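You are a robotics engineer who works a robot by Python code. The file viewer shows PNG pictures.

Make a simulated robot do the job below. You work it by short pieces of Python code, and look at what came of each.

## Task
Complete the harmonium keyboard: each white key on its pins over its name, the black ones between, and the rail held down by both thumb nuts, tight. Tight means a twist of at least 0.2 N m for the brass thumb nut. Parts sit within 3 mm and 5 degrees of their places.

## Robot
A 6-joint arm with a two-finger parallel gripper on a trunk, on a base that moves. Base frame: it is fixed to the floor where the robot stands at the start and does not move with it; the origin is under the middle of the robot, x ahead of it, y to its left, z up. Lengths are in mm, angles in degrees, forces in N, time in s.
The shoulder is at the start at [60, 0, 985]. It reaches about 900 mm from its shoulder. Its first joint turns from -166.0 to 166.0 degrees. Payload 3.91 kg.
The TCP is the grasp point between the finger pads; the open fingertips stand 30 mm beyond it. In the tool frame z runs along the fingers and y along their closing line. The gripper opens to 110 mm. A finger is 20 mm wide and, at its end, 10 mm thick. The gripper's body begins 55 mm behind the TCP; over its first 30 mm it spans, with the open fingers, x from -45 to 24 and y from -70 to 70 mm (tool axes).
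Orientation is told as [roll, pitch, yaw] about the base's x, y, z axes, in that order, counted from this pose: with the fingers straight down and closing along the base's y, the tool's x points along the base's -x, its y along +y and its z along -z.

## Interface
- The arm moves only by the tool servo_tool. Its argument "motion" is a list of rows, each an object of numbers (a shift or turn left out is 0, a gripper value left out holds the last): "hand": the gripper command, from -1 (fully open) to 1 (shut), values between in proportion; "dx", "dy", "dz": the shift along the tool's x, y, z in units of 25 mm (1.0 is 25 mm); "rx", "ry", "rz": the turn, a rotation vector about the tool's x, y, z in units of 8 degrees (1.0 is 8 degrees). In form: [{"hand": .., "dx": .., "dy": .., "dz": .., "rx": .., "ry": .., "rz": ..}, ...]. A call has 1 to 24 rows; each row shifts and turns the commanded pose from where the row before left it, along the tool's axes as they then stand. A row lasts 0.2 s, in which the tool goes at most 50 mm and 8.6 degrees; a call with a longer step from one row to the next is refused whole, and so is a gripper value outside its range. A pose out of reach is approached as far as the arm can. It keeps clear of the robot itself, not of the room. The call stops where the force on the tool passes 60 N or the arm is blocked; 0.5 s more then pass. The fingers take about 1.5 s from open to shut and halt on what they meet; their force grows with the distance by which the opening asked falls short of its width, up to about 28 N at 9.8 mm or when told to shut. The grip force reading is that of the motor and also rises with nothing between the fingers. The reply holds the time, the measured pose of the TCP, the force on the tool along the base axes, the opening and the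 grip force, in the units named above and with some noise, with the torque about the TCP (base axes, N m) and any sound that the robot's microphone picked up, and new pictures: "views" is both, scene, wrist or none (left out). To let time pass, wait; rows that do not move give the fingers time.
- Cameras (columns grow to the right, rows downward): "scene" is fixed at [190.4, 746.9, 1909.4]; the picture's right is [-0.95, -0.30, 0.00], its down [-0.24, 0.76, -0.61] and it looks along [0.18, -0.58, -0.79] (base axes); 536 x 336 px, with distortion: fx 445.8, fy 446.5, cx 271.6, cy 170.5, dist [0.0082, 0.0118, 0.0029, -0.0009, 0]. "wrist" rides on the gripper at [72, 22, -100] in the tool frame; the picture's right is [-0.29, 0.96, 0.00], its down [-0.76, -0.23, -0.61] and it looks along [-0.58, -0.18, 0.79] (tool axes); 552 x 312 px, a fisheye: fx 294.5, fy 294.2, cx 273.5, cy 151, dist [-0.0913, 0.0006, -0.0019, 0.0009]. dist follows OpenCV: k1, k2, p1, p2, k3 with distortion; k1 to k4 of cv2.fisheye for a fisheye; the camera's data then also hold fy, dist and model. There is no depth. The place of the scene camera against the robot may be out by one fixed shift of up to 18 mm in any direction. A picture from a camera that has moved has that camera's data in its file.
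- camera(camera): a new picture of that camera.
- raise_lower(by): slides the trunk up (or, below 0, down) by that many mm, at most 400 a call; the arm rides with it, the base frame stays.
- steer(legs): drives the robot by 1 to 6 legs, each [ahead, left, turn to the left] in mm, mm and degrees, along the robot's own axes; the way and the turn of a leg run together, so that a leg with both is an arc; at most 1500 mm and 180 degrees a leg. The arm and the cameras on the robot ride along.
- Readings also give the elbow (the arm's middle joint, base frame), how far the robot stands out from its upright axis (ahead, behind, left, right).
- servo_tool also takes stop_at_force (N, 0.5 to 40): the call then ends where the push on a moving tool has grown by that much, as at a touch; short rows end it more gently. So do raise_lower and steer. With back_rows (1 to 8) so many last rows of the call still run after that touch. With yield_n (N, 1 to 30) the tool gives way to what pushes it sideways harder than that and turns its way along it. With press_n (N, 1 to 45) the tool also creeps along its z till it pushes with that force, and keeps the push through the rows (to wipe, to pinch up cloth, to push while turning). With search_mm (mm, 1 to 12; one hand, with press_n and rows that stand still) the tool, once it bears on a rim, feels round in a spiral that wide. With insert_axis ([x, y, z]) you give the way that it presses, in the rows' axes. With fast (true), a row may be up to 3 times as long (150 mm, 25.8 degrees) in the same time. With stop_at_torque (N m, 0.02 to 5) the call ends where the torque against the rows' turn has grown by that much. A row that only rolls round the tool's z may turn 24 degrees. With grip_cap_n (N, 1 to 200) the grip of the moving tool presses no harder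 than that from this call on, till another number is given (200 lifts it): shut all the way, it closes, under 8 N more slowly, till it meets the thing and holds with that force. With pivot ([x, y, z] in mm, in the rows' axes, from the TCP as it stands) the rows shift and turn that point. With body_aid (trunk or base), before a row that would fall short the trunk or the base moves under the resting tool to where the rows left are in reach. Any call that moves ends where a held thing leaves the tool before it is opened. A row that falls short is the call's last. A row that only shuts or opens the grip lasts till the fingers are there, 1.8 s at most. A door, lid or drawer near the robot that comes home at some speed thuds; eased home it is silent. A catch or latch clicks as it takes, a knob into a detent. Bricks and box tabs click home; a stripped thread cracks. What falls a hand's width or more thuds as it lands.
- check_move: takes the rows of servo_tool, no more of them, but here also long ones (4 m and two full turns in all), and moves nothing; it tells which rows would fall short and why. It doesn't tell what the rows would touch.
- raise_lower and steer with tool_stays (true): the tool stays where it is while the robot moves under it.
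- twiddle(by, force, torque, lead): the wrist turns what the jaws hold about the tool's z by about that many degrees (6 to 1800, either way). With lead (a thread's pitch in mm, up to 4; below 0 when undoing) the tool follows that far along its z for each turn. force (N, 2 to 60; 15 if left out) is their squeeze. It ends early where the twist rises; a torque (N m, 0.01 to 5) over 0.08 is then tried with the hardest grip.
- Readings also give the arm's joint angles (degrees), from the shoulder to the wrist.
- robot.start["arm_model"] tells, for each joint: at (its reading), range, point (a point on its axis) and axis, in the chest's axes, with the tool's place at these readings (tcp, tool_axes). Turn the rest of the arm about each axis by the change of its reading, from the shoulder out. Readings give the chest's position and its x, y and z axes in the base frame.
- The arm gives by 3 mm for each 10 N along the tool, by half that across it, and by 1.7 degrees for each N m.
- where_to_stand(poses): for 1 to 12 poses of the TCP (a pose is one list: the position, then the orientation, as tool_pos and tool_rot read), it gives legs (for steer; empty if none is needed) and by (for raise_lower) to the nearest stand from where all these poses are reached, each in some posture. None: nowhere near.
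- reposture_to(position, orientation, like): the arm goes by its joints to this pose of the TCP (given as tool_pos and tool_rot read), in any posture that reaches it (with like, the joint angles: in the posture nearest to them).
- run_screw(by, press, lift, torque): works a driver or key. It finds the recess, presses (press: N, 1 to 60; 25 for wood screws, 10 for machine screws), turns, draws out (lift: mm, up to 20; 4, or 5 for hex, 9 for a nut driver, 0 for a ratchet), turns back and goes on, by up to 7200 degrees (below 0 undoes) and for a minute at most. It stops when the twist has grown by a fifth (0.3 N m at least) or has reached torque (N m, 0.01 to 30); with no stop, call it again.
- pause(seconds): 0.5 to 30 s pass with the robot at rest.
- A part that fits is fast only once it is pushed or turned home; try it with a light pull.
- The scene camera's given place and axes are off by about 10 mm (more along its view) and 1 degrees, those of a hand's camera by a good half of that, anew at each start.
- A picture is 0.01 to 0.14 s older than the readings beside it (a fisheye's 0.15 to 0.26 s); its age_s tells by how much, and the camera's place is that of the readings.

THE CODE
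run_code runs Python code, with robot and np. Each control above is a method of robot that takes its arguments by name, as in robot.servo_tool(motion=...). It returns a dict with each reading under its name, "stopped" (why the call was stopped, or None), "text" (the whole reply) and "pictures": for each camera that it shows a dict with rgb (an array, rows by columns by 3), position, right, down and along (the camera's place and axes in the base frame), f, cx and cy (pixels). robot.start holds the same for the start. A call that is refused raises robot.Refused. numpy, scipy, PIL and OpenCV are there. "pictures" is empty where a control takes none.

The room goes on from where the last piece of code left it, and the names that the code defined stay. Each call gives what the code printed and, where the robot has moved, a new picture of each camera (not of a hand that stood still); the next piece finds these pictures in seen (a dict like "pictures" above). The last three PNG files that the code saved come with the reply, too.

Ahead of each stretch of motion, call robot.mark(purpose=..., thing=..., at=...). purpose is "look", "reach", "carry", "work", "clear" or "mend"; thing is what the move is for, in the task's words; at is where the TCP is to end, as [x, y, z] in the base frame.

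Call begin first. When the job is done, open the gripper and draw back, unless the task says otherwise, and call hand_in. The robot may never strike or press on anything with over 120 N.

Request:
begin()

```text
The code runs in /workdir/runs/start0.
t: 0.0
tool_pos: [278.3, -268.6, 1098.0]
tool_rot: [0.0, 0.1, -0.1]
ft_force: [-0.7, -0.7, -0.2]
wrist_torque: [-0.01, -0.02, 0.01]
finger_gap: 110.0
grasp_force: 0.2
joint angles: [50.8, 6.6, 0.0, 86.2, 0.0, 87.2, -50.8]
elbow: [69.0, -12.1, 1353.6]
trunk travel left (down, up): [-425.0, 165.0]
robot x, y, heading: [-1.4, 0.1, -0.1]
stands out: [333.0, 296.0, 296.0, 338.0]
chest position: [-0.3, 1.1, 984.5]
chest axes: [[1.0, 0.0, -0.0001], [0.0, 1.0, 0.0], [0.0001, 0.0, 1.0]]
at 0 s; pictures: scene, wrist
```

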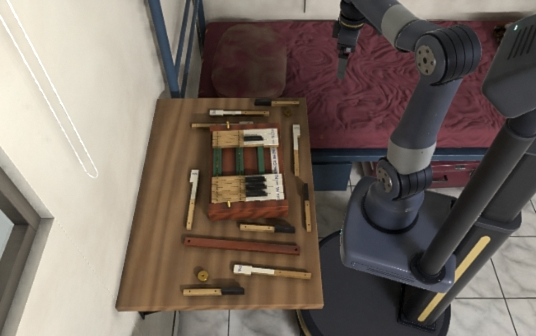

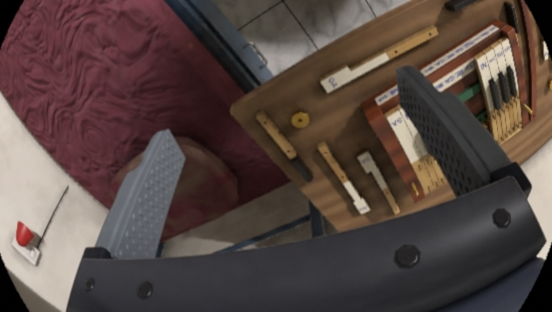

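```python
import numpy as np, cv2
from PIL import Image
s=robot.start
print({k:v for k,v in s.items() if k not in('pictures',)})
for k,p in s['pictures'].items():
    print(k,{a:b for a,b in p.items() if a!='rgb'})
def up(rgb,box=None,sc=3,name='a.png'):
    im=Image.fromarray(rgb)
    if box: im=im.crop(box)
    im=im.resize((int(im.width*sc),int(im.height*sc)),Image.LANCZOS); im.save(name)
up(s['pictures']['scene']['rgb'],(110,85,340,320),5,'a.png')
up(s['pictures']['wrist']['rgb'],(220,0,552,240),4,'b.png')
```

```text
{'stopped': None, 'text': 't: 0.0\ntool_pos: [278.3, -268.6, 1098.0]\ntool_rot: [0.0, 0.1, -0.1]\nft_force: [-0.7, -0.7, -0.2]\nwrist_torque: [-0.01, -0.02, 0.01]\nfinger_gap: 110.0\ngrasp_force: 0.2\njoint angles: [50.8, 6.6, 0.0, 86.2, 0.0, 87.2, -50.8]\nelbow: [69.0, -12.1, 1353.6]\ntrunk travel left (down, up): [-425.0, 165.0]\nrobot x, y, heading: [-1.4, 0.1, -0.1]\nstands out: [333.0, 296.0, 296.0, 338.0]\nchest position: [-0.3, 1.1, 984.5]\nchest axes: [[1.0, 0.0, -0.0001], [0.0, 1.0, 0.0], [0.0001, 0.0, 1.0]]', 't': 0.0, 'tool_pos': [278.3, -268.6, 1098.0], 'tool_rot': [0.0, 0.1, -0.1], 'ft_force': [-0.7, -0.7, -0.2], 'wrist_torque': [-0.01, -0.02, 0.01], 'finger_gap': 110.0, 'grasp_force': 0.2, 'joint angles': [50.8, 6.6, 0.0, 86.2, 0.0, 87.2, -50.8], 'elbow': [69.0, -12.1, 1353.6], 'trunk travel left (down, up)': [-425.0, 165.0], 'robot x, y, heading': [-1.4, 0.1, -0.1], 'stands out': [333.0, 296.0, 296.0, 338.0], 'chest position': [-0.3, 1.1, 984.5], 'chest axes': [[1.0, 0.0, -0.0001], [0.0, 1.0, 0.0], [0.0001, 0.0, 1.0]], 'arm_model': {'at': [50.8, 6.62, 0.0, 86.16, 0.0, 87.22, -50.8], 'range': [[-164.0, 164.0], [-84.0, 118.0], [0.0, 0.0], [2.0, 152.0], [-164.0, 164.0], [-115.0, 115.0], [-172.0, 172.0]], 'point': [[59.9, 0.0, -165.5], [59.9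, 0.0, 0.2], [67.9, -9.8, 108.6], [67.6, -9.4, 365.2], [134.5, -91.5, 330.0], [278.8, -268.4, 318.9], [278.8, -268.4, 248.9]], 'axis': [[0.0001, 0.0, -1.0], [0.7749, 0.632, 0.0001], [0.0, 0.0, 0.0], [0.7749, 0.632, 0.0001], [0.6313, -0.774, -0.0485], [0.7749, 0.632, 0.0], [0.0, 0.0, -1.0]], 'slides': [False, False, False, False, False, False, False], 'tcp': [278.8, -268.4, 113.9], 'tool_axes': [[-1.0, 0.0, 0.0], [0.0, 1.0, 0.0], [0.0, 0.0, -1.0]]}}
scene {'position': array([ 190.4,  746.9, 1909.4]), 'right': array([-0.9541, -0.2994,  0.    ]), 'down': array([-0.2375,  0.757 , -0.6087]), 'along': array([ 0.1822, -0.5808, -0.7934]), 'f': 445.8, 'cx': 271.6, 'cy': 170.5, 'fy': 446.5, 'dist': array([ 0.0082,  0.0118,  0.0029, -0.0009,  0.    ]), 'model': 'radial', 'age_s': 0.066}
wrist {'position': array([ 207.7, -245.4, 1198.5]), 'right': array([ 2.912e-01,  9.567e-01, -5.000e-04]), 'down': array([ 0.7607, -0.2312,  0.6066]), 'along': array([ 0.5801, -0.177 , -0.7951]), 'f': 294.5, 'cx': 273.5, 'cy': 151.0, 'fy': 294.2, 'dist': array([-0.0913,  0.0006, -0.0019,  0.0009]), 'model': 'fisheye', 'age_s': 0.169}
at 0 s; pictures: a.png, b.png
```

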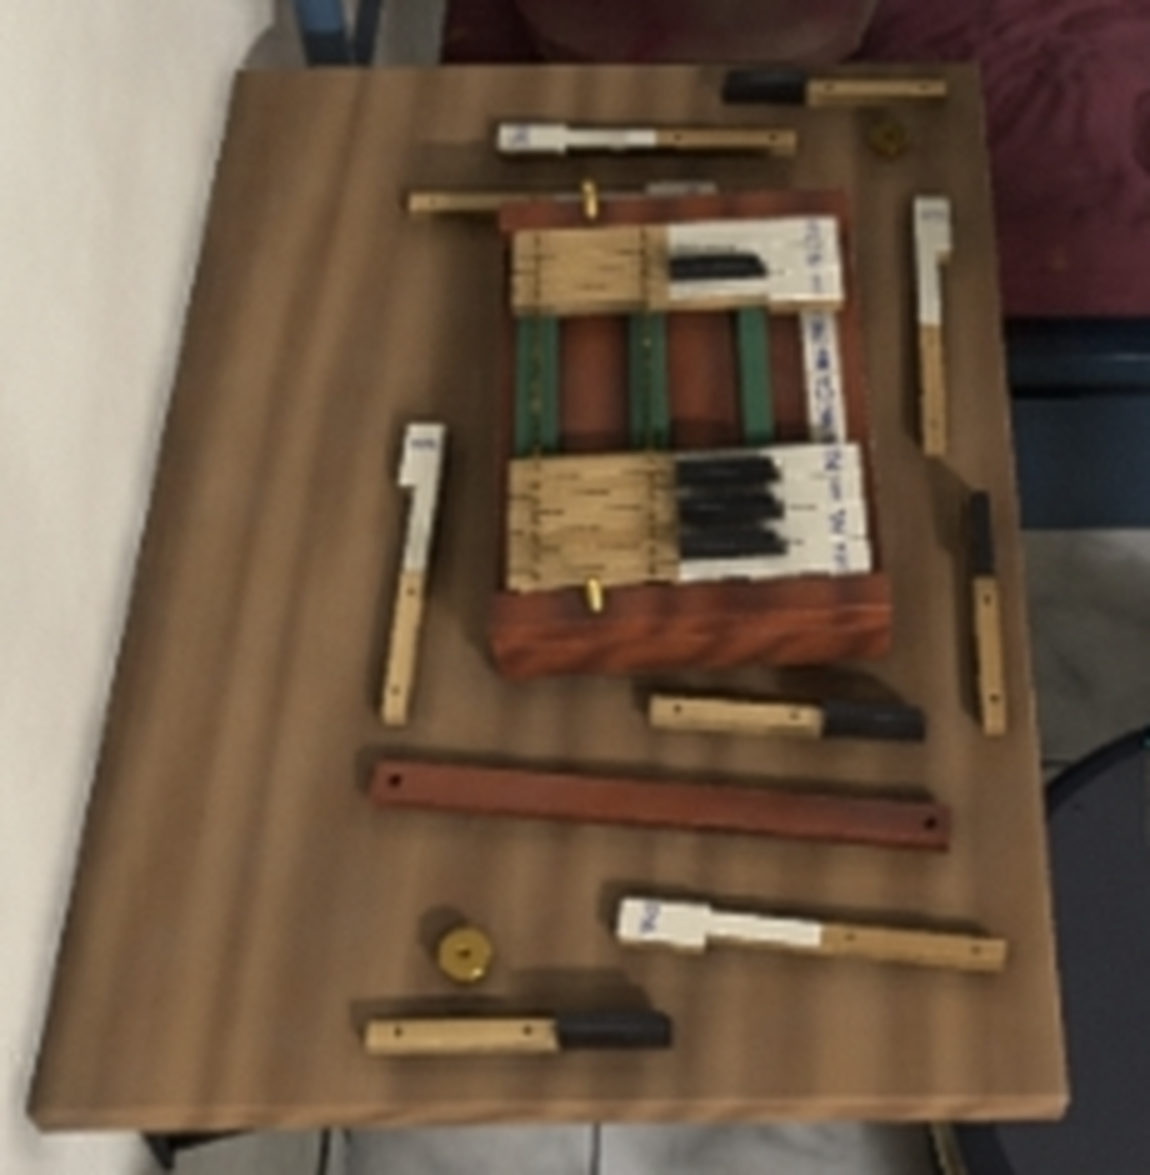

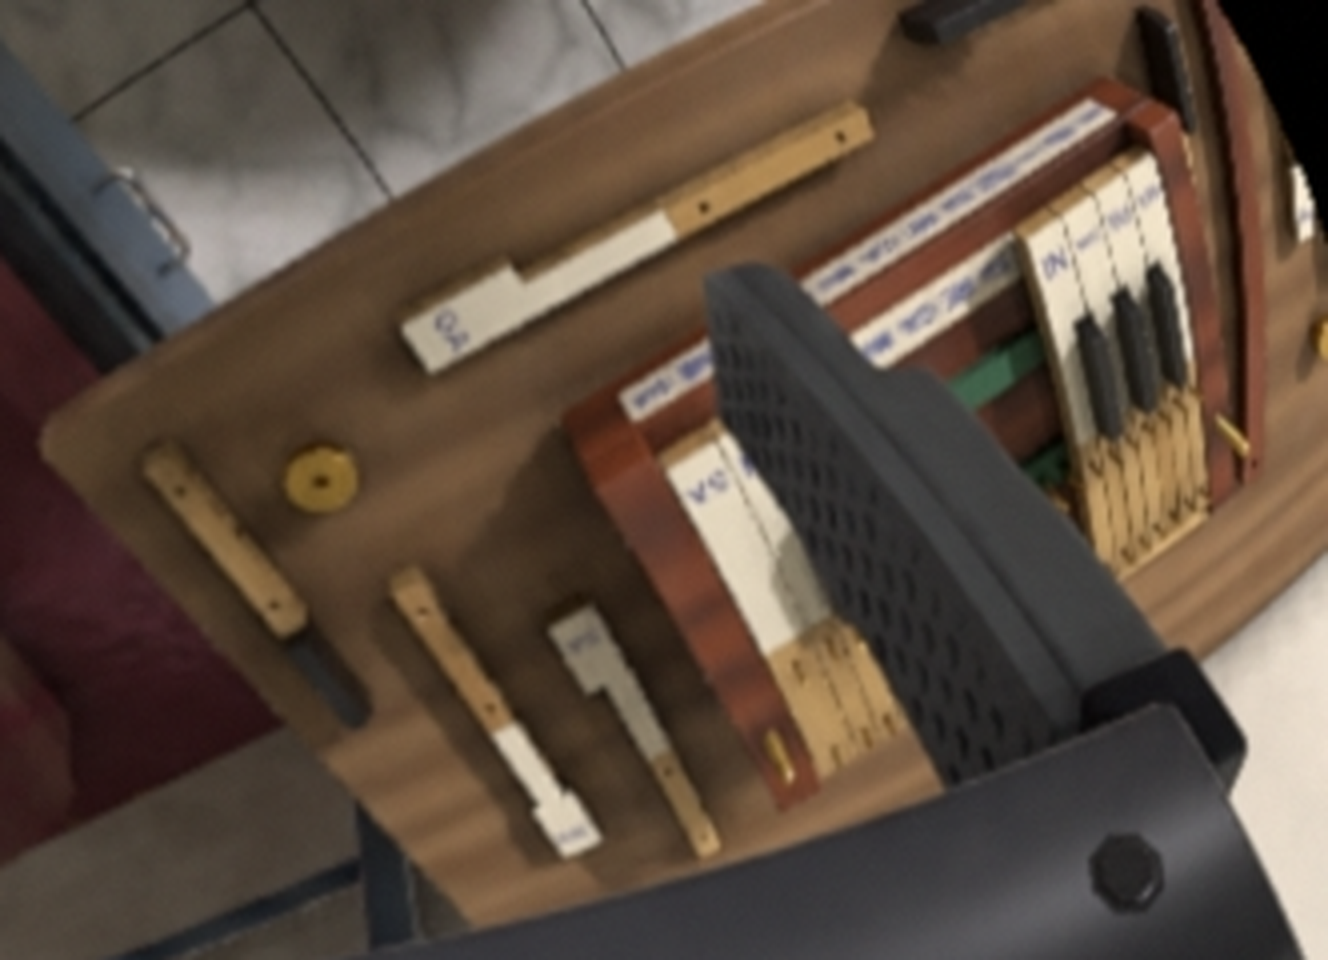

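```python
from scipy.spatial.transform import Rotation as Rot
from scipy.optimize import least_squares
def camR(p): return np.array([p['right'],p['down'],p['along']],float)
def Kof(p): return np.array([[p['f'],0,p['cx']],[0,p['fy'],p['cy']],[0,0,1.]])
def ray(p,uv):
    uv=np.array(uv,float).reshape(-1,1,2)
    if p['model']=='fisheye': n=cv2.fisheye.undistortPoints(uv,Kof(p),np.array(p['dist'],float))
    else: n=cv2.undistortPoints(uv,Kof(p),np.array(p['dist'],float))
    n=n.reshape(-1,2); d=np.c_[n,np.ones(len(n))]@camR(p)
    return d/np.linalg.norm(d,axis=1,keepdims=True)
def proj(p,X):
    X=np.array(X,float).reshape(-1,3); c=(X-p['position'])@camR(p).T
    if p['model']=='fisheye':
        r=np.hypot(c[:,0],c[:,1]); th=np.arctan2(r,c[:,2]); k=p['dist']
        td=th*(1+k[0]*th**2+k[1]*th**4+k[2]*th**6+k[3]*th**8); s_=td/np.maximum(r,1e-9)
        return np.c_[p['f']*c[:,0]*s_+p['cx'],p['fy']*c[:,1]*s_+p['cy']]
    x=c[:,0]/c[:,2];y=c[:,1]/c[:,2];k1,k2,p1,p2,k3=p['dist'];r2=x*x+y*y
    g=1+k1*r2+k2*r2**2+k3*r2**3
    return np.c_[p['f']*(x*g+2*p1*x*y+p2*(r2+2*x*x))+p['cx'],p['fy']*(y*g+p1*(r2+2*y*y)+2*p2*x*y)+p['cy']]
def onz(p,uv,z):
    d=ray(p,uv); t=(z-p['position'][2])/d[:,2]; return p['position']+d*t[:,None]
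def tri(obs):
    A=np.zeros((3,3));b=np.zeros(3)
    for p,uv in obs:
        d=ray(p,uv)[0];M=np.eye(3)-np.outer(d,d);A+=M;b+=M@p['position']
    X=np.linalg.solve(A,b)
    return X,[np.round(proj(p,X)[0]-np.array(uv),1) for p,uv in obs]
S0=s['pictures']['scene'];W0=s['pictures']['wrist']
def sp(u,v): return (110+(u+.5)/5-.5,85+(v+.5)/5-.5)
def wp(u,v): return (220+(u+.5)/4-.5,(v+.5)/4-.5)
pairs={'nut':((888,137),(321,481)),'GAh1':((934,350),(704,207)),'GAh2':((935,425),(840,136)),'bk1':((828,88),(274,604)),'bk2':((922,88),(181,491)),'wh1':((678,137),(491,708)),'wh2':((773,138),(423,611)),'tblcorner':((978,66),(42,435)),'stud1top':((589,184),(773,733)),'stud2top':((593,582),(1220,418)),'keycorner':((836,217),(668,466)),'keyc2':((858,445),(1028,243))}
for k,(a,b) in pairs.items(): 
    X,e=tri([(S0,sp(*a)),(W0,wp(*b))]);print(k,X.round(1),e)
def avg(cam,n=8):
    ps=[robot.camera(camera=cam)['pictures'][cam] for i in range(n)]
    p=dict(ps[-1]);p['rgb']=np.mean([q['rgb'].astype(float) for q in ps],0).round().astype(np.uint8);p['all']=ps
    return p
SA=avg('scene',10);WA=avg('wrist',10)
print([ (q['position'].round(1)) for q in WA['all']])
up(SA['rgb'],(180,90,320,230),8,'a.png');up(WA['rgb'],(300,0,552,240),5,'b.png')
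```

```text
nut [ 446.4 -278.8  836.3] [array([3.1, 3.5]), array([-0.8, 10.6])]
GAh1 [ 369.8 -116.8  835.4] [array([3.3, 2.2]), array([0.6, 8.5])]
GAh2 [350.9 -57.6 839.3] [array([4.1, 2.3]), array([1. , 9.4])]
bk1 [ 500.  -312.7  832.1] [array([2.8, 4. ]), array([-1.6, 10.1])]
bk2 [ 436.9 -330.2  835.8] [array([3.2, 3.7]), array([-1. , 11.1])]
wh1 [ 582.5 -235.7  833.3] [array([2.6, 4.2]), array([-1.8,  9.1])]
wh2 [ 520.6 -255.   833.2] [array([2.9, 4.1]), array([-1.5, 10.1])]
tblcorner [ 406.5 -375.1  823.8] [array([3.6, 3.8]), array([-0.5, 12. ])]
stud1top [ 592.7 -120.4  891. ] [array([4.3, 6.5]), array([-2.5, 13.8])]
stud2top [486.9 145.5 888.9] [array([5.6, 4.7]), array([-0.2, 10.7])]
keycorner [ 445.4 -158.2  882. ] [array([3.7, 3.8]), array([-0.7, 11.9])]
keyc2 [383.    3.3 882.5] [array([3.9, 2.6]), array([0.4, 9.2])]
[array([ 207.7, -245.4, 1198.5]), array([ 207.7, -245.4, 1198.5]), array([ 207.7, -245.4, 1198.5]), array([ 207.7, -245.4, 1198.5]), array([ 207.7, -245.4, 1198.5]), array([ 207.7, -245.4, 1198.5]), array([ 207.7, -245.4, 1198.5]), array([ 207.7, -245.4, 1198.5]), array([ 207.7, -245.4, 1198.5]), array([ 207.7, -245.4, 1198.5])]
at 0 s; pictures: a.png, b.png
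```

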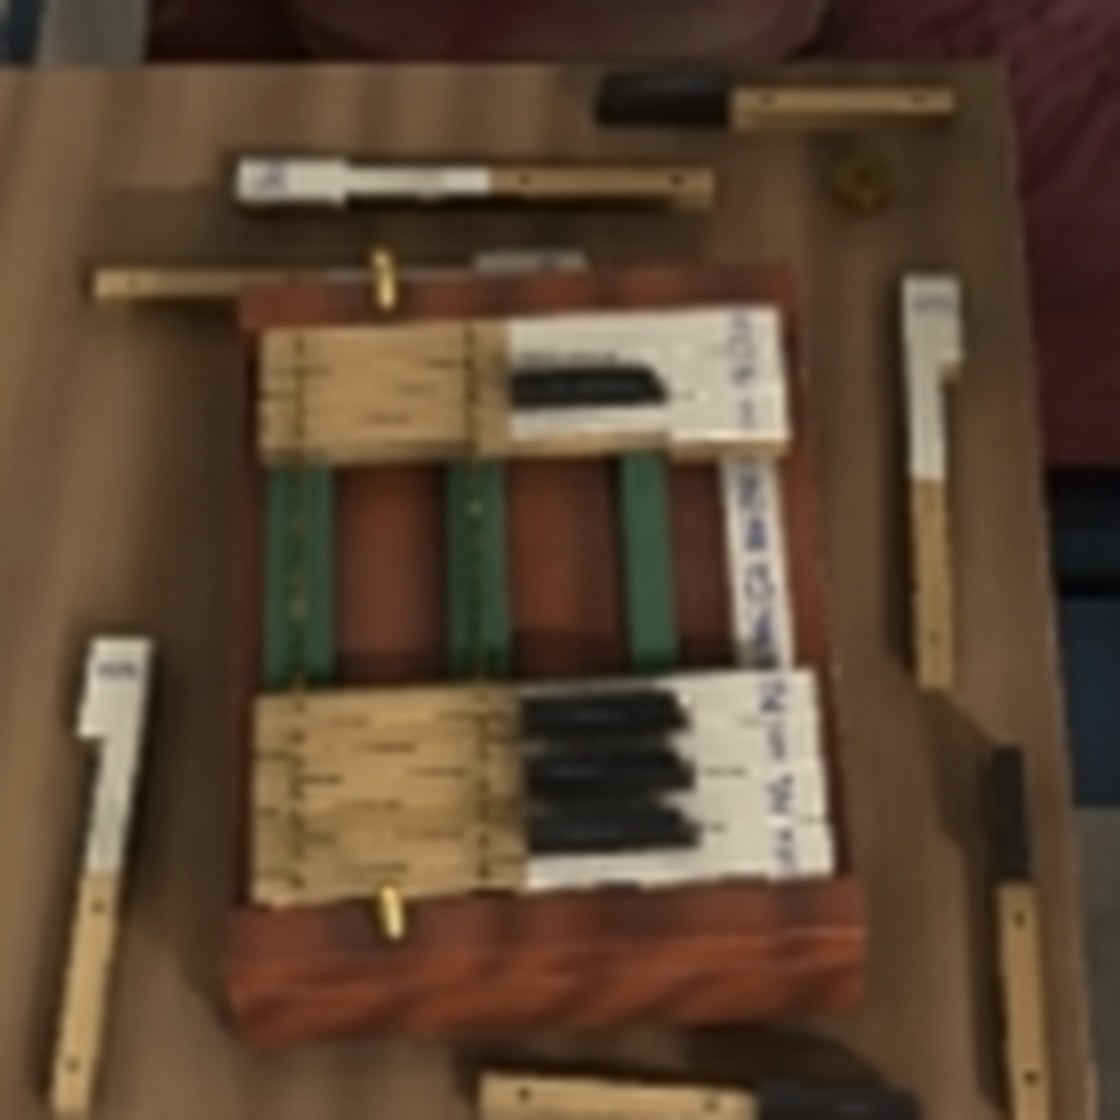

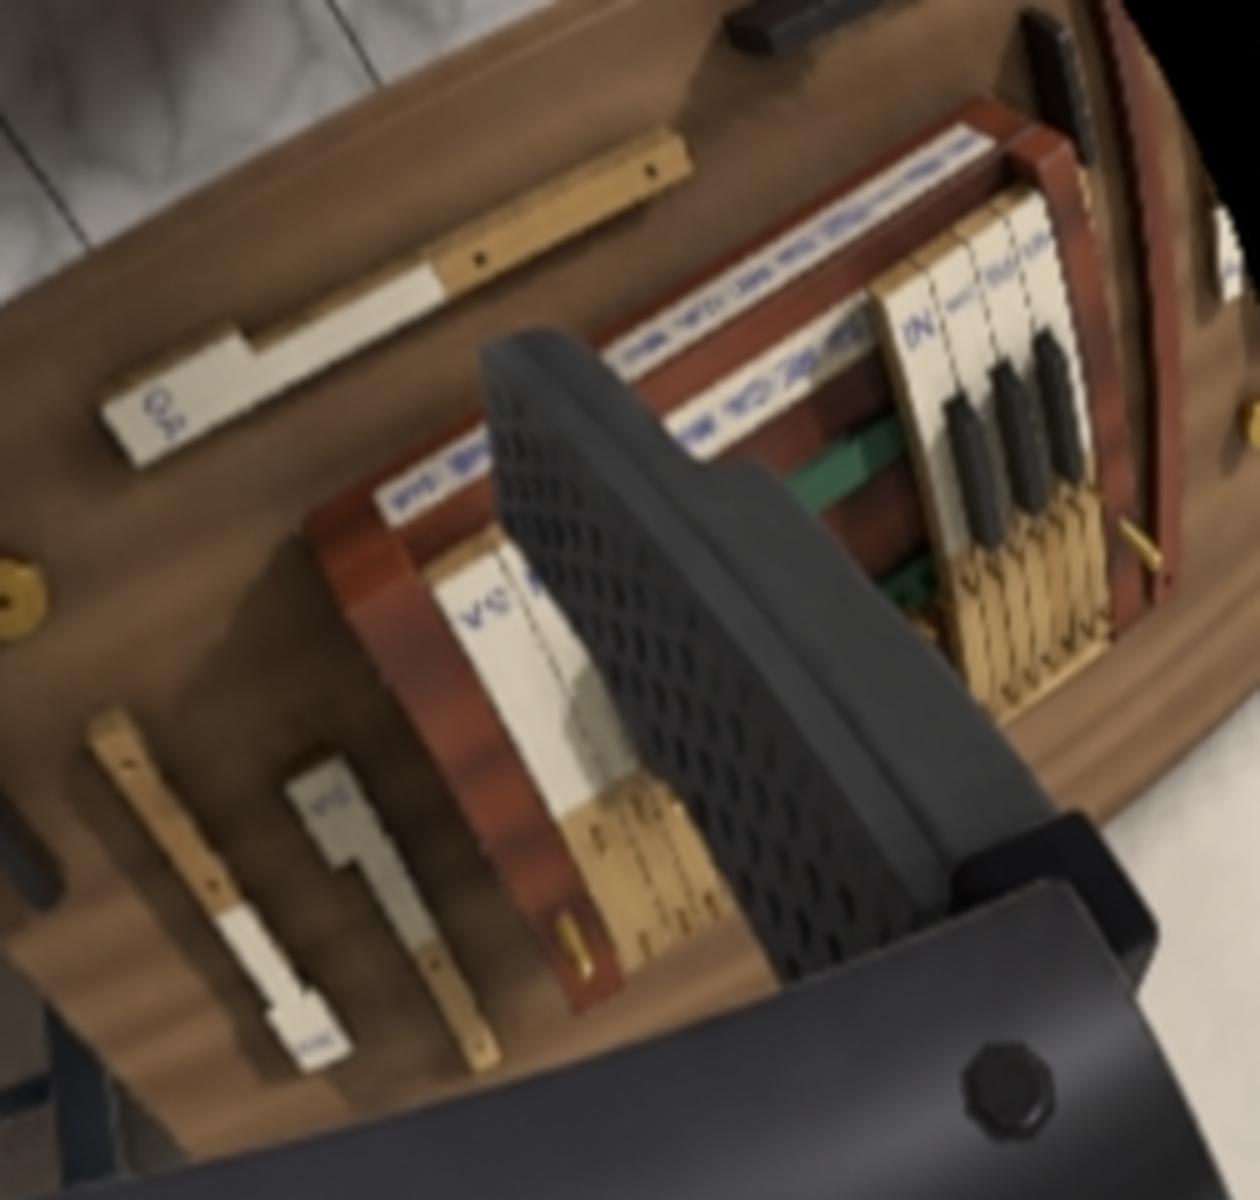

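```python
R0=np.diag([-1.,1,-1])
def Rof(rpy): return Rot.from_euler('xyz',rpy,degrees=True).as_matrix()@R0
def rpyof(R): return Rot.from_matrix(R@R0.T).as_euler('xyz',degrees=True)
ST={'last':s}
LOG=[]
def hand_of(gap): return float(np.clip(1-2*gap/110.,-1,1))
def show(r):
    print({k:r.get(k) for k in('t','tool_pos','tool_rot','ft_force','wrist_torque','finger_gap','grasp_force','stopped')})
    ex=[l for l in r['text'].split('\n') if not any(l.startswith(k) for k in('t:','tool_pos','tool_rot','ft_force','wrist_torque','finger_gap','grasp_force','elbow','trunk travel','stands out','chest','robot x'))]
    print('  ',' | '.join(ex))
def rows_from(poses,p0,Rc,hands=None):
    rows=[];p=np.array(p0,float);R=Rc
    for i,(q,Q) in enumerate(poses):
        d=R.T@(q-p)/25.;rv=Rot.from_matrix(R.T@Q).as_rotvec(degrees=True)/8.
        row=dict(dx=float(d[0]),dy=float(d[1]),dz=float(d[2]),rx=float(rv[0]),ry=float(rv[1]),rz=float(rv[2]))
        if hands is not None and hands[i] is not None: row['hand']=float(hands[i])
        rows.append(row);p=q;R=Q
    return rows
r=robot.camera(camera='wrist');print(r.keys());print(r['text'])
import inspect
print([m for m in dir(robot) if not m.startswith('_')])
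p0=np.array(s['tool_pos']);Rc=Rof(s['tool_rot'])
tgt=np.array([440,-45,960.]);n=9
poses=[]
for i in range(1,n+1):
    u=i/n;u=u*u*(3-2*u)*0.7+0.3*u
    poses.append((p0+(tgt-p0)*u,Rof([0,0,15*u])))
rows=rows_from(poses,p0,Rc)
print(robot.check_move(motion=rows)['text'])
robot.mark(purpose='look',thing='pins of the harmonium keyboard',at=tgt.tolist())
r=robot.servo_tool(motion=rows);show(r)
V1=avg('wrist',8)
print([ (q['position'].round(2)) for q in V1['all']])
up(V1['rgb'],None,3,'a.png')
```

```text
dict_keys(['stopped', 'text', 'taken', 'pictures'])
taken
['Refused', 'start']
every row is in reach
{'t': 2.3, 'tool_pos': [442.2, -44.2, 961.6], 'tool_rot': [0.1, 0.0, 15.1], 'ft_force': [-1.1, -0.3, 0.2], 'wrist_torque': [0.03, 0.0, 0.0], 'finger_gap': 110.0, 'grasp_force': 0.0, 'stopped': None}
   joint angles: [6.7, 19.6, 0.0, 95.8, 0.1, 64.6, -21.8] | joints allow a turn about the tool's z of: [190.0, -150.0]
[array([ 367.9,  -41.1, 1061.6]), array([ 367.9,  -41.1, 1061.6]), array([ 367.9,  -41.1, 1061.6]), array([ 367.9,  -41.1, 1061.6]), array([ 367.9,  -41.1, 1061.6]), array([ 367.9,  -41.1, 1061.6]), array([ 367.9,  -41.1, 1061.6]), array([ 367.9,  -41.1, 1061.6])]
at 2 s; pictures: scene, wrist, a.png
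```

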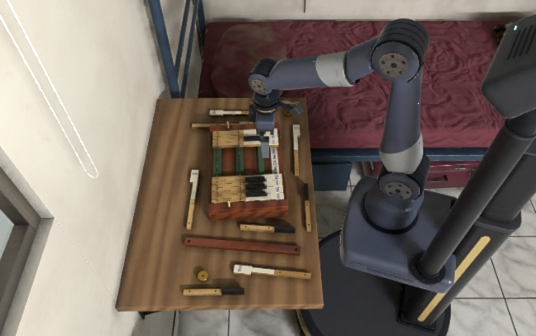

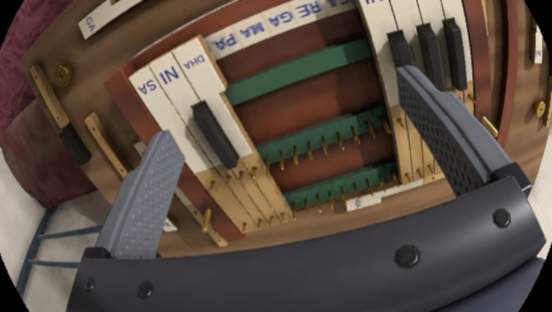

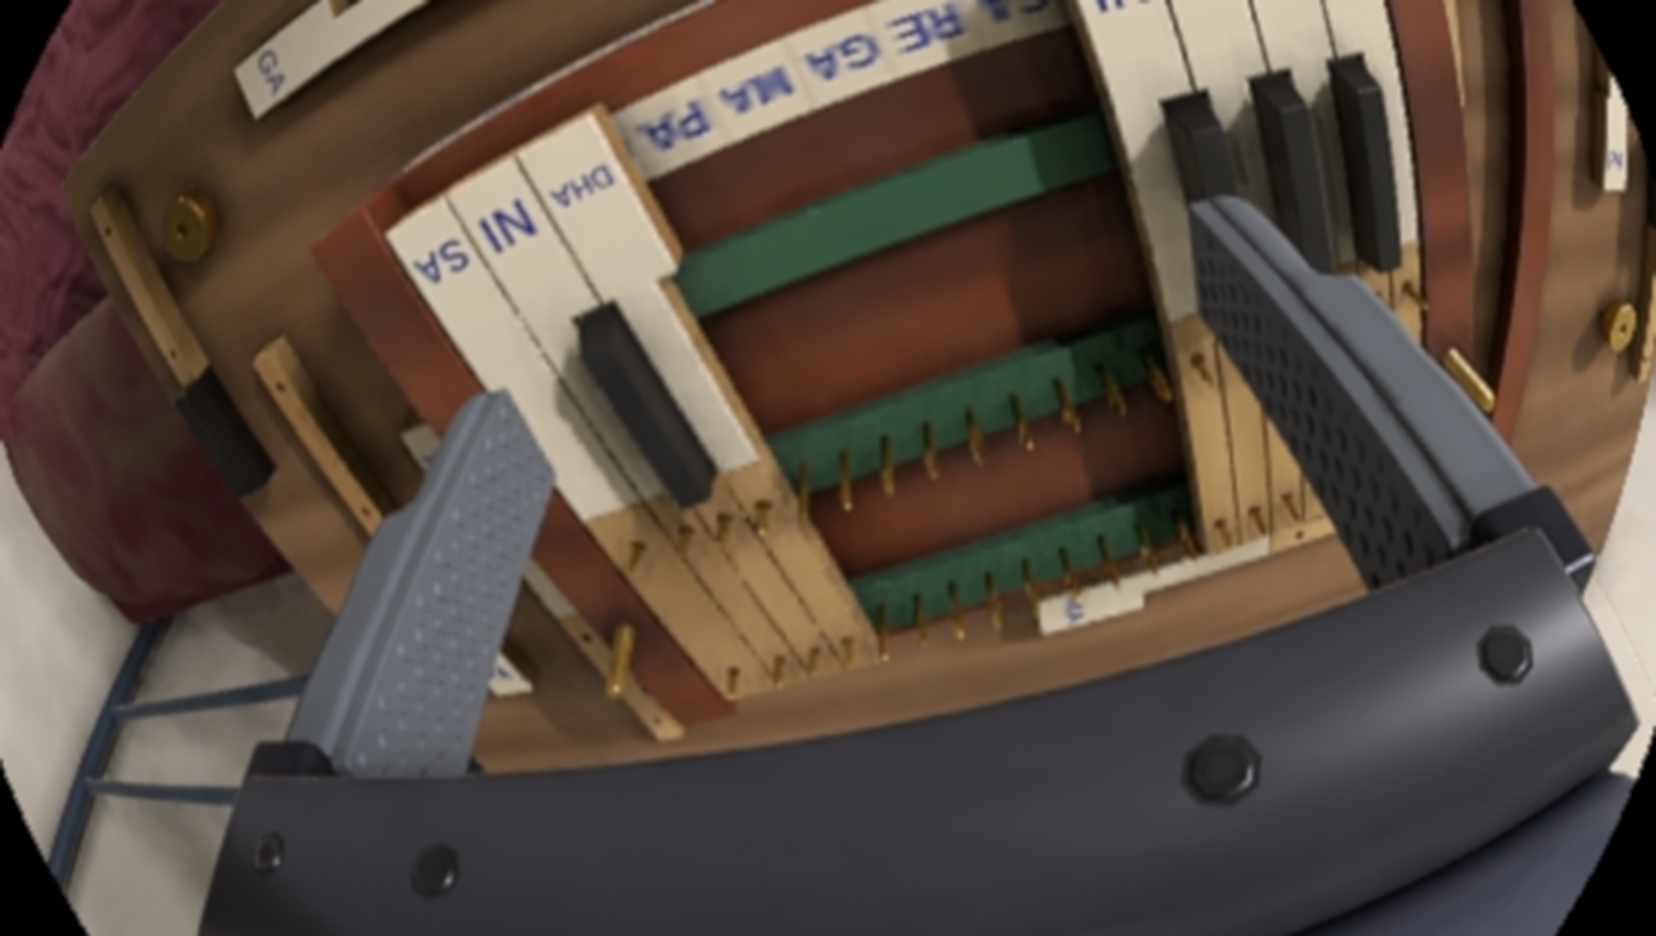

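```python
from PIL import ImageDraw
def zoom(p,box,sc,name,pts=None,step=10,gamma=1.0):
    rgb=p['rgb'] if isinstance(p,dict) else p
    x0,y0,x1,y1=box
    a=np.clip(255*(rgb[y0:y1,x0:x1].astype(float)/255)**gamma,0,255).astype(np.uint8)
    a=cv2.resize(a,None,fx=sc,fy=sc,interpolation=cv2.INTER_CUBIC)
    im=Image.fromarray(a);d=ImageDraw.Draw(im)
    for x in range((x0+step-1)//step*step,x1,step):
        X=(x-x0+.5)*sc-.5;d.line([(X,0),(X,8)],fill=(0,255,255));d.text((X+2,8),str(x),fill=(0,255,255))
    for y in range((y0+step-1)//step*step,y1,step):
        Y=(y-y0+.5)*sc-.5;d.line([(0,Y),(8,Y)],fill=(0,255,255));d.text((10,Y-5),str(y),fill=(0,255,255))
    if pts is not None:
        for u,v in pts:
            X=(u-x0+.5)*sc-.5;Y=(v-y0+.5)*sc-.5;d.ellipse([X-2,Y-2,X+2,Y+2],fill=(255,0,255))
    im.save(name)
zoom(V1,(190,110,330,250),9,'a.png',gamma=0.7)
zoom(V1,(310,85,450,225),9,'b.png',gamma=0.7)
for P,rd in((WA,s),(V1,r)):
    R=Rof(rd['tool_rot']);print(R.T@(P['position']-np.array(rd['tool_pos'])),(camR(P)@R).round(4))
print(r['text'])
```

```text
[  70.815682     23.07674448 -100.37655626] [[-0.2895  0.9572 -0.    ]
 [-0.76   -0.2299 -0.6079]
 [-0.5818 -0.176   0.7941]]
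[ 70.9270525   22.52294895 -99.96084231] [[-0.289   0.9573  0.0016]
 [-0.7606 -0.2287 -0.6077]
 [-0.5813 -0.1768  0.7942]]
t: 2.3
tool_pos: [442.2, -44.2, 961.6]
tool_rot: [0.1, 0.0, 15.1]
ft_force: [-1.1, -0.3, 0.2]
wrist_torque: [0.03, 0.0, 0.0]
finger_gap: 110.0
grasp_force: 0.0
joint angles: [6.7, 19.6, 0.0, 95.8, 0.1, 64.6, -21.8]
elbow: [154.8, -9.9, 1336.9]
joints allow a turn about the tool's z of: [190.0, -150.0]
trunk travel left (down, up): [-425.0, 165.0]
robot x, y, heading: [-1.4, 0.1, -0.1]
stands out: [490.0, 296.0, 296.0, 296.0]
chest position: [0.1, 1.5, 984.5]
chest axes: [[1.0, 0.0, -0.0005], [0.0, 1.0, -0.0004], [0.0005, 0.0004, 1.0]]
at 2 s; pictures: a.png, b.png
```

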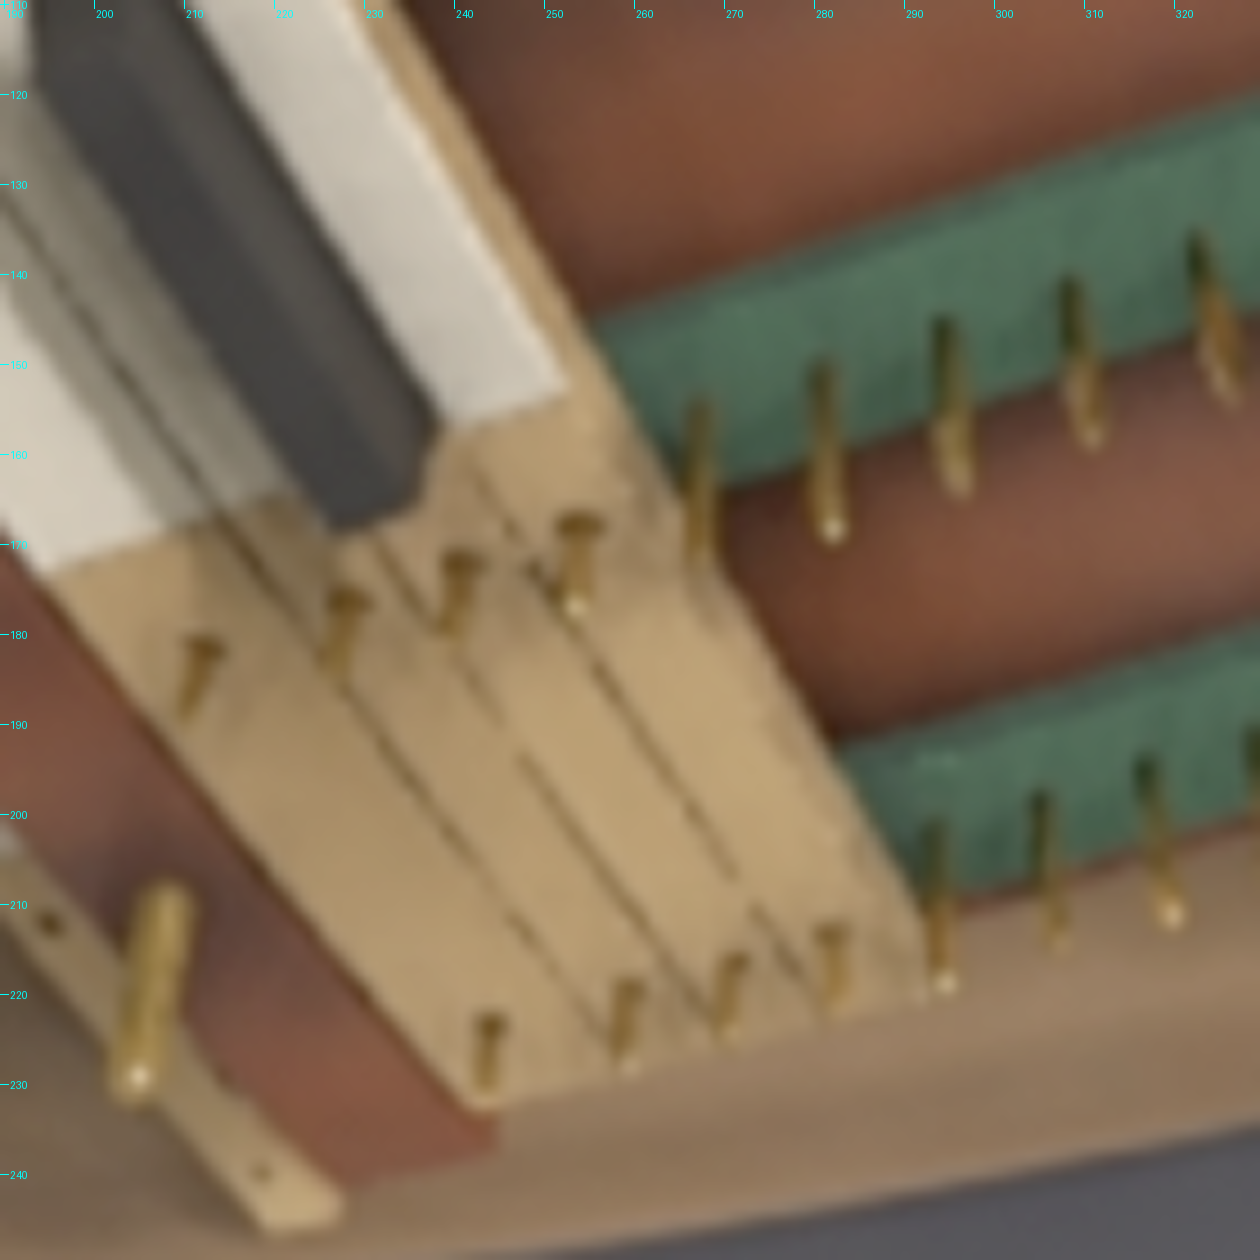

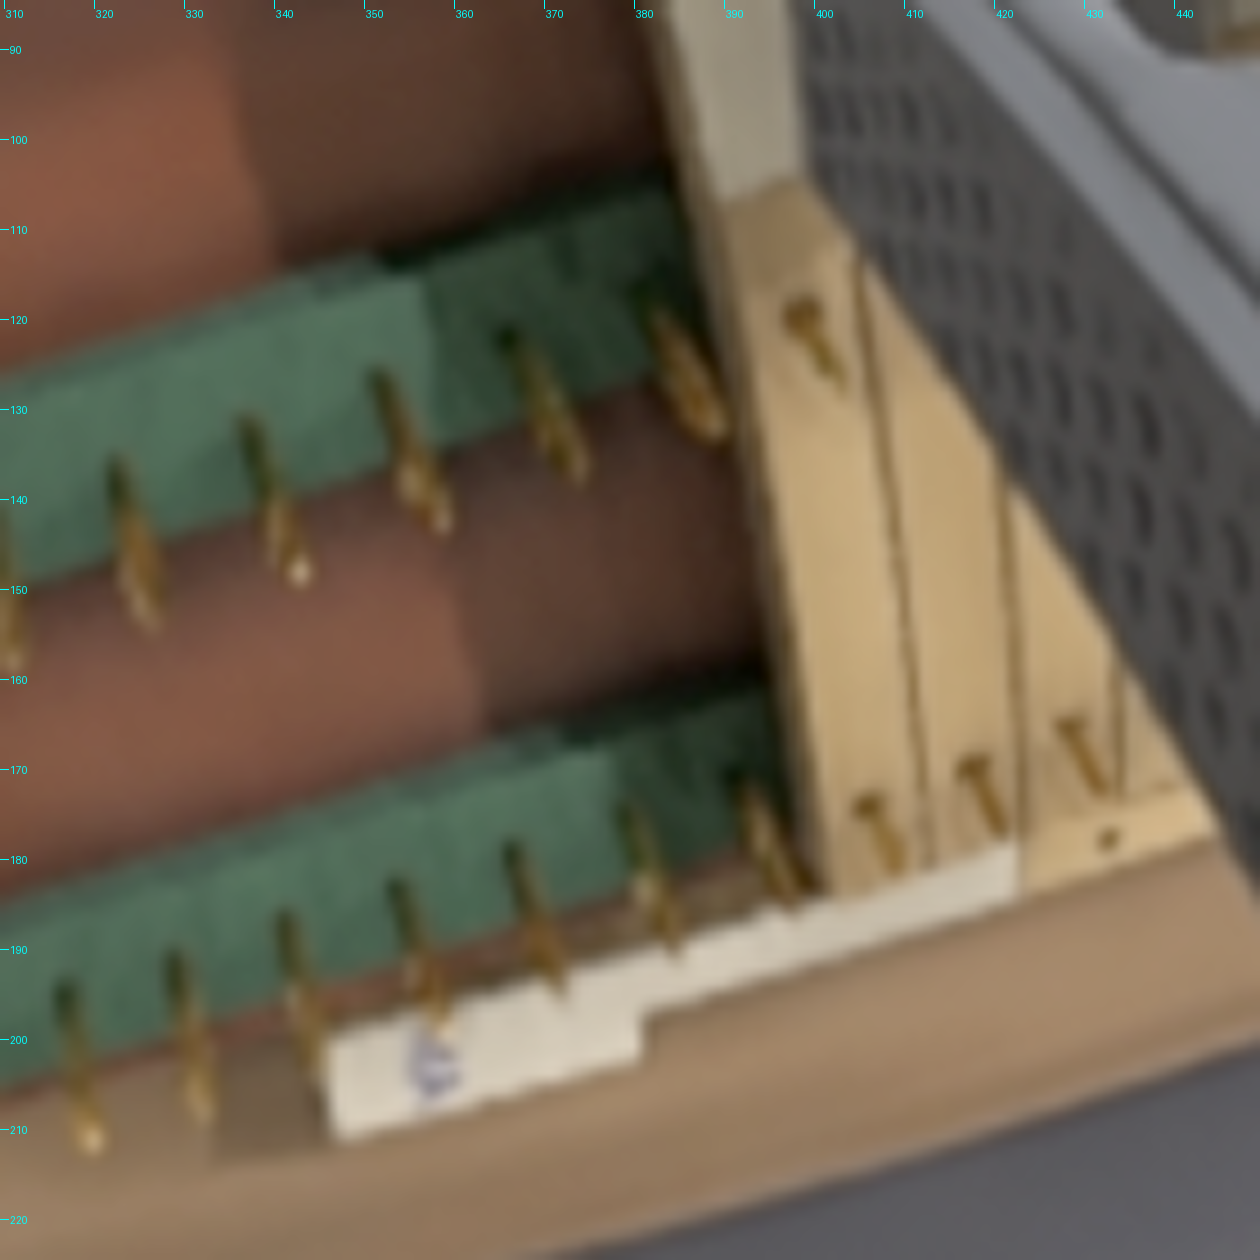

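```python
zoom(V1,(15,0,215,160),7,'a.png',gamma=0.7)
zoom(V1,(370,0,552,150),8,'b.png',gamma=0.7)
zoom(WA,(245,55,445,225),7,'c.png',gamma=0.7)
```

```text
at 2 s; pictures: a.png, b.png, c.png
```

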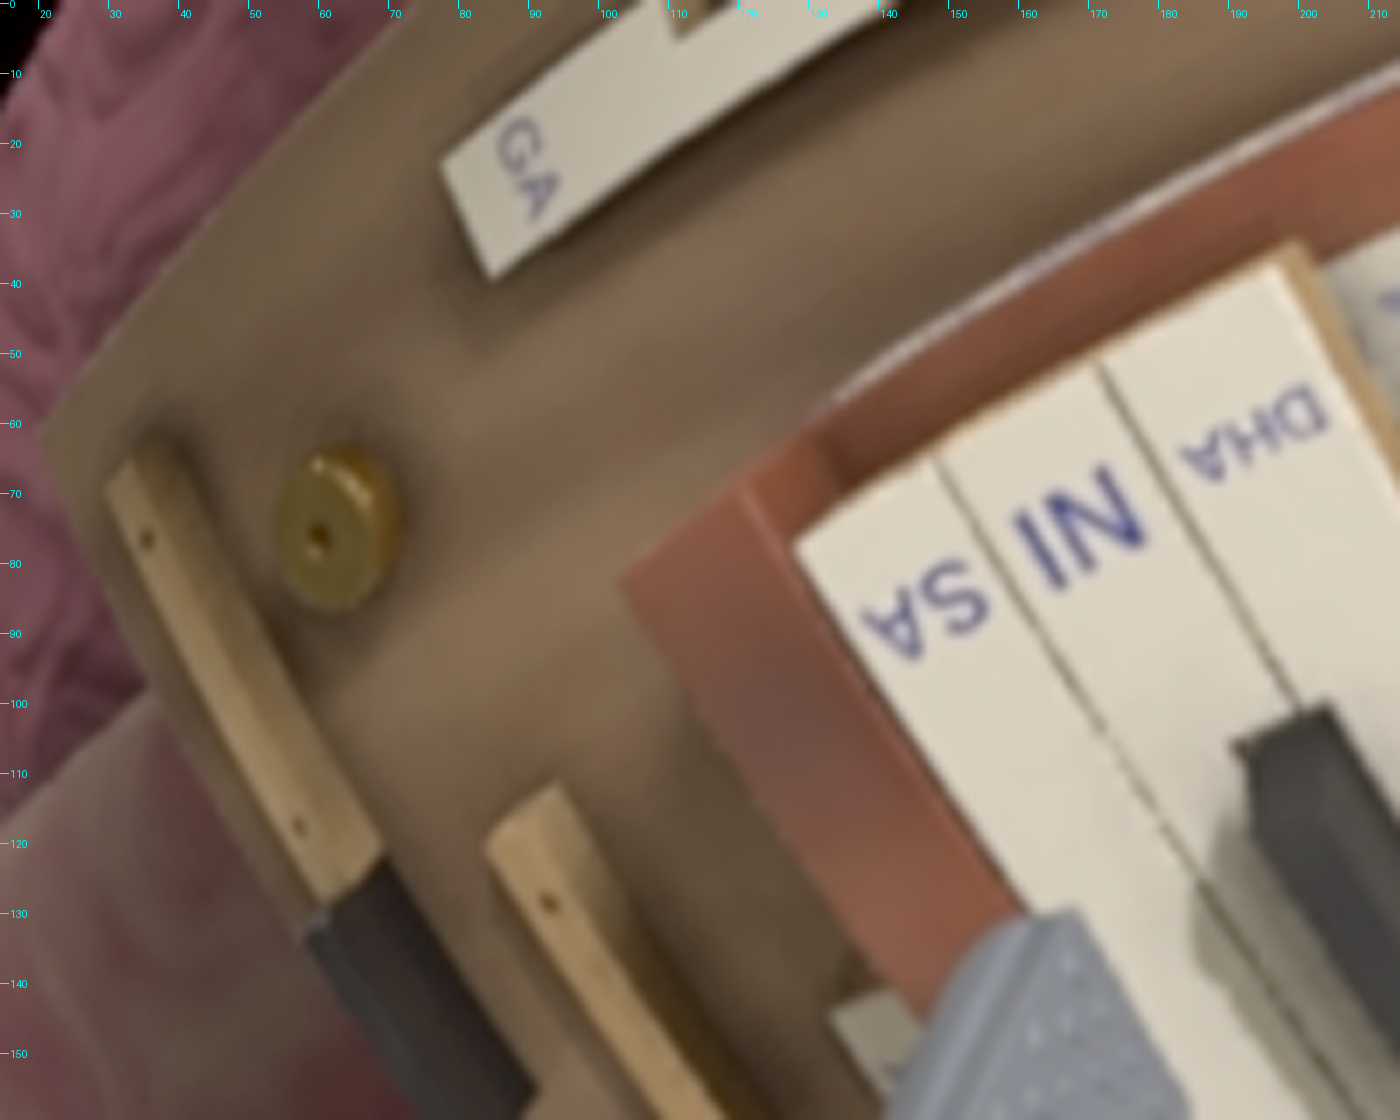

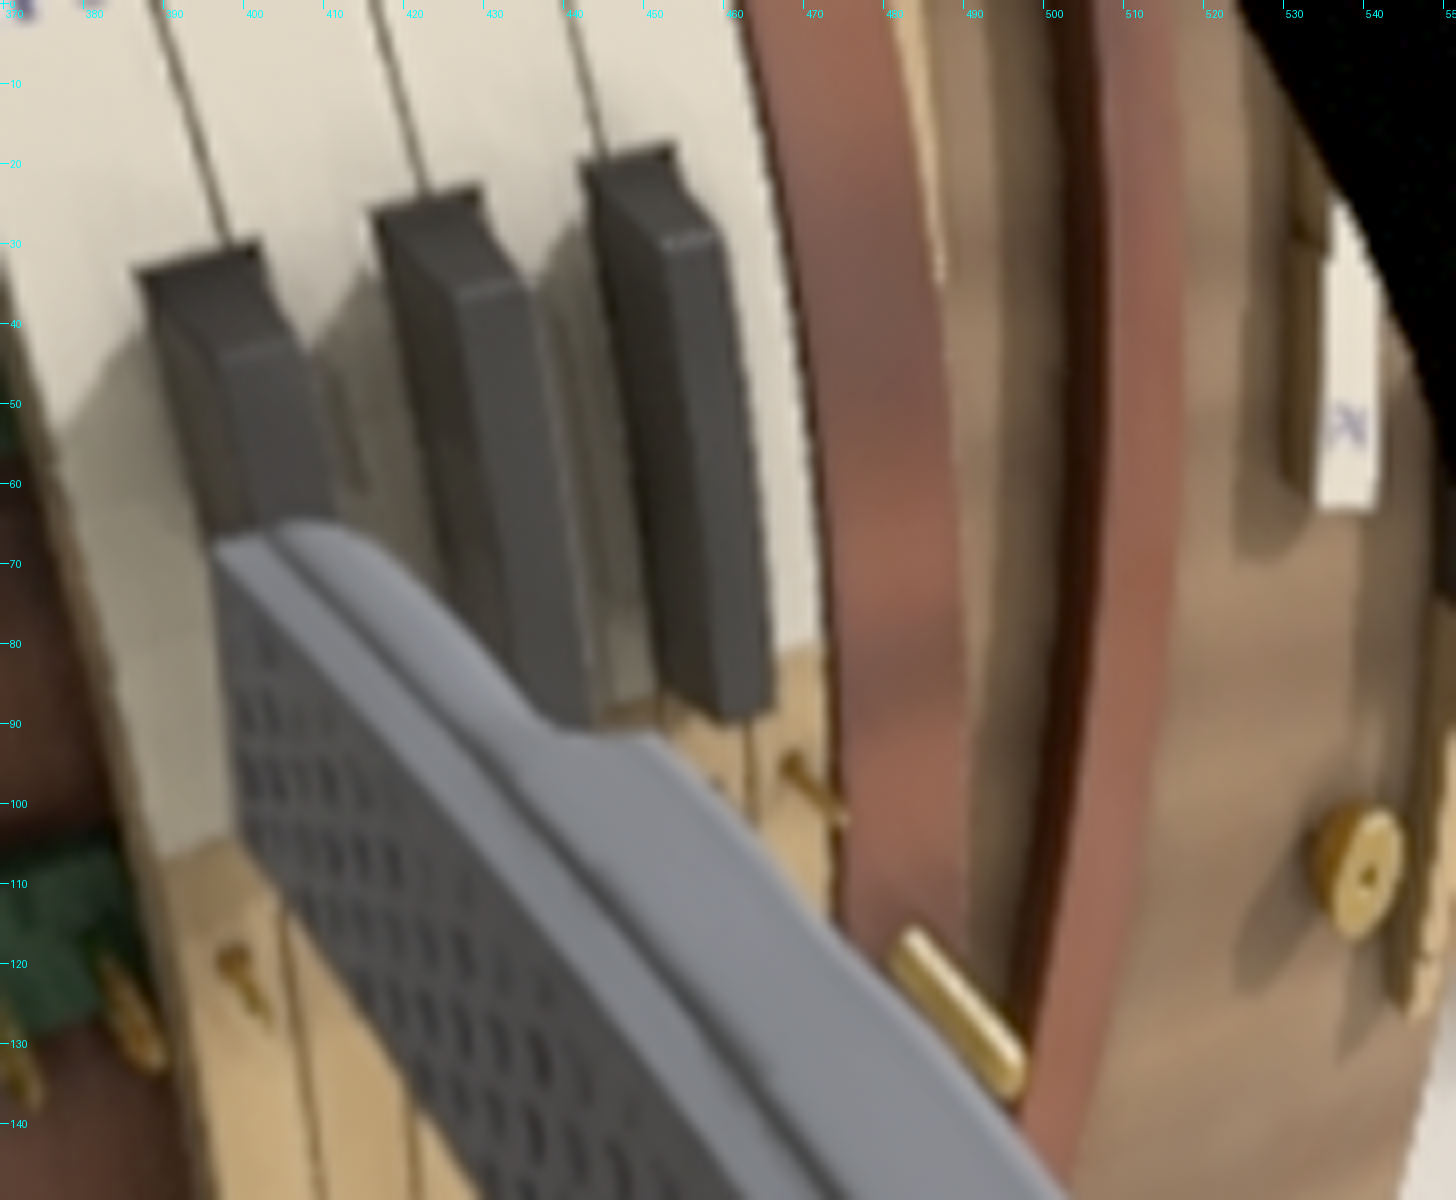

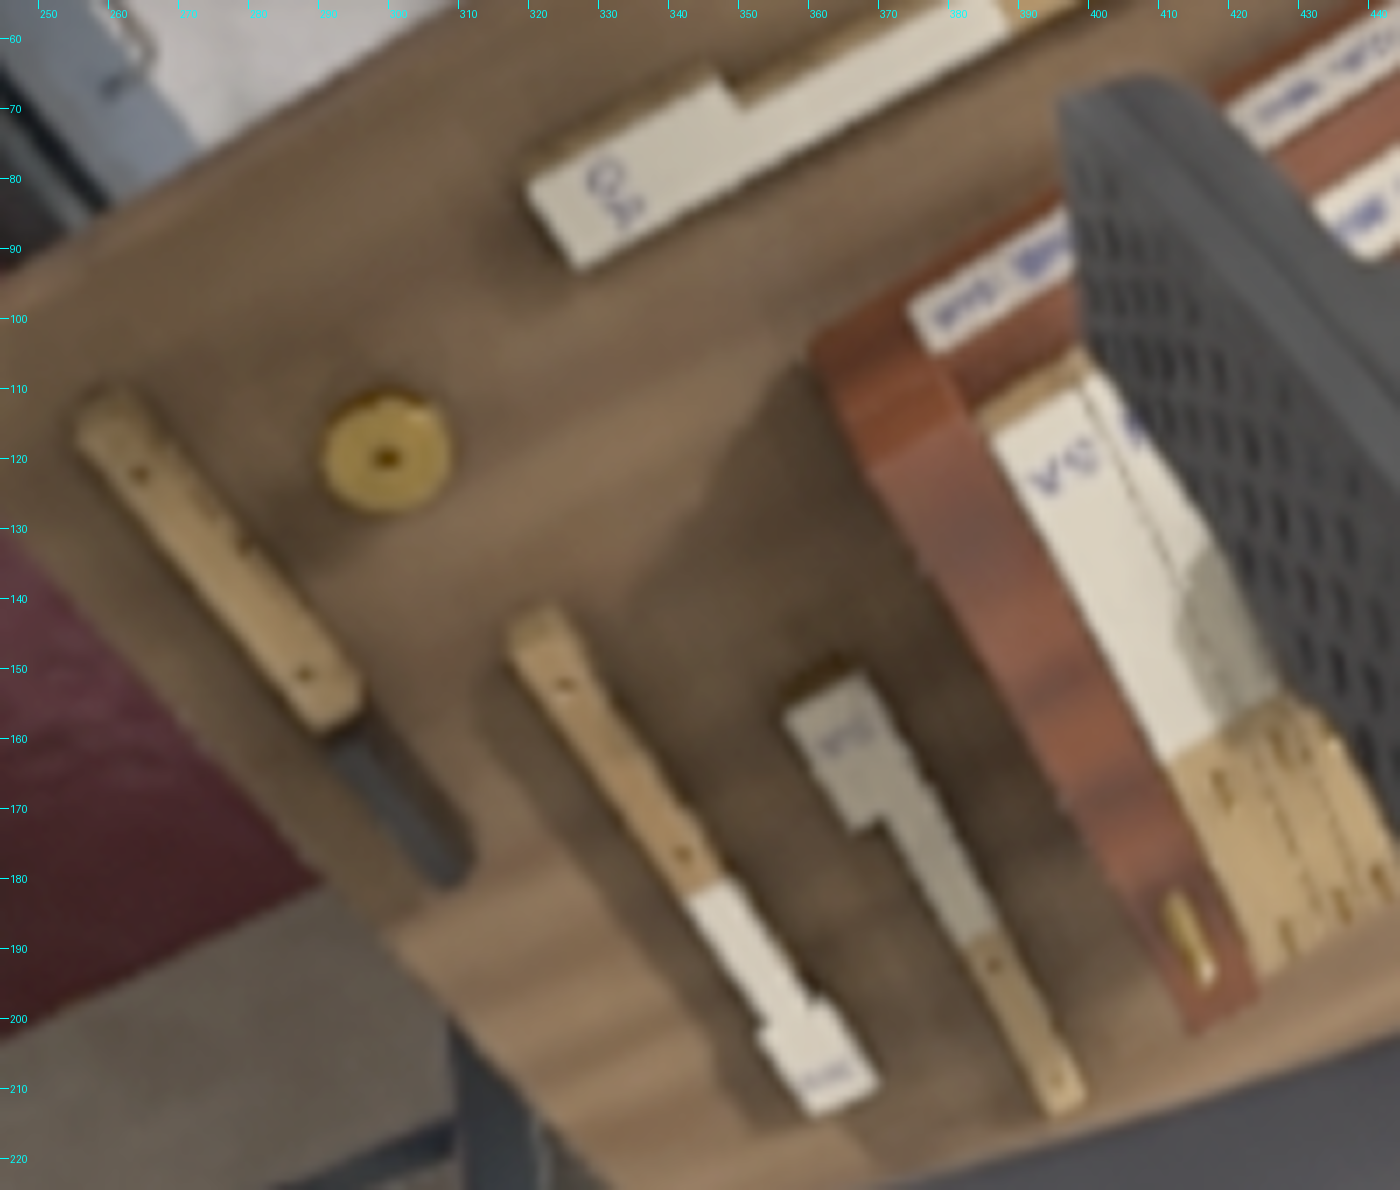

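```python
zoom(WA,(402,0,552,160),8,'d.png',gamma=0.7)
zoom(SA,(180,90,320,225),9,'e.png',gamma=0.7)
zoom(SA,(175,190,325,305),9,'f.png',gamma=0.7)
```

```text
at 2 s; pictures: d.png, e.png, f.png
```

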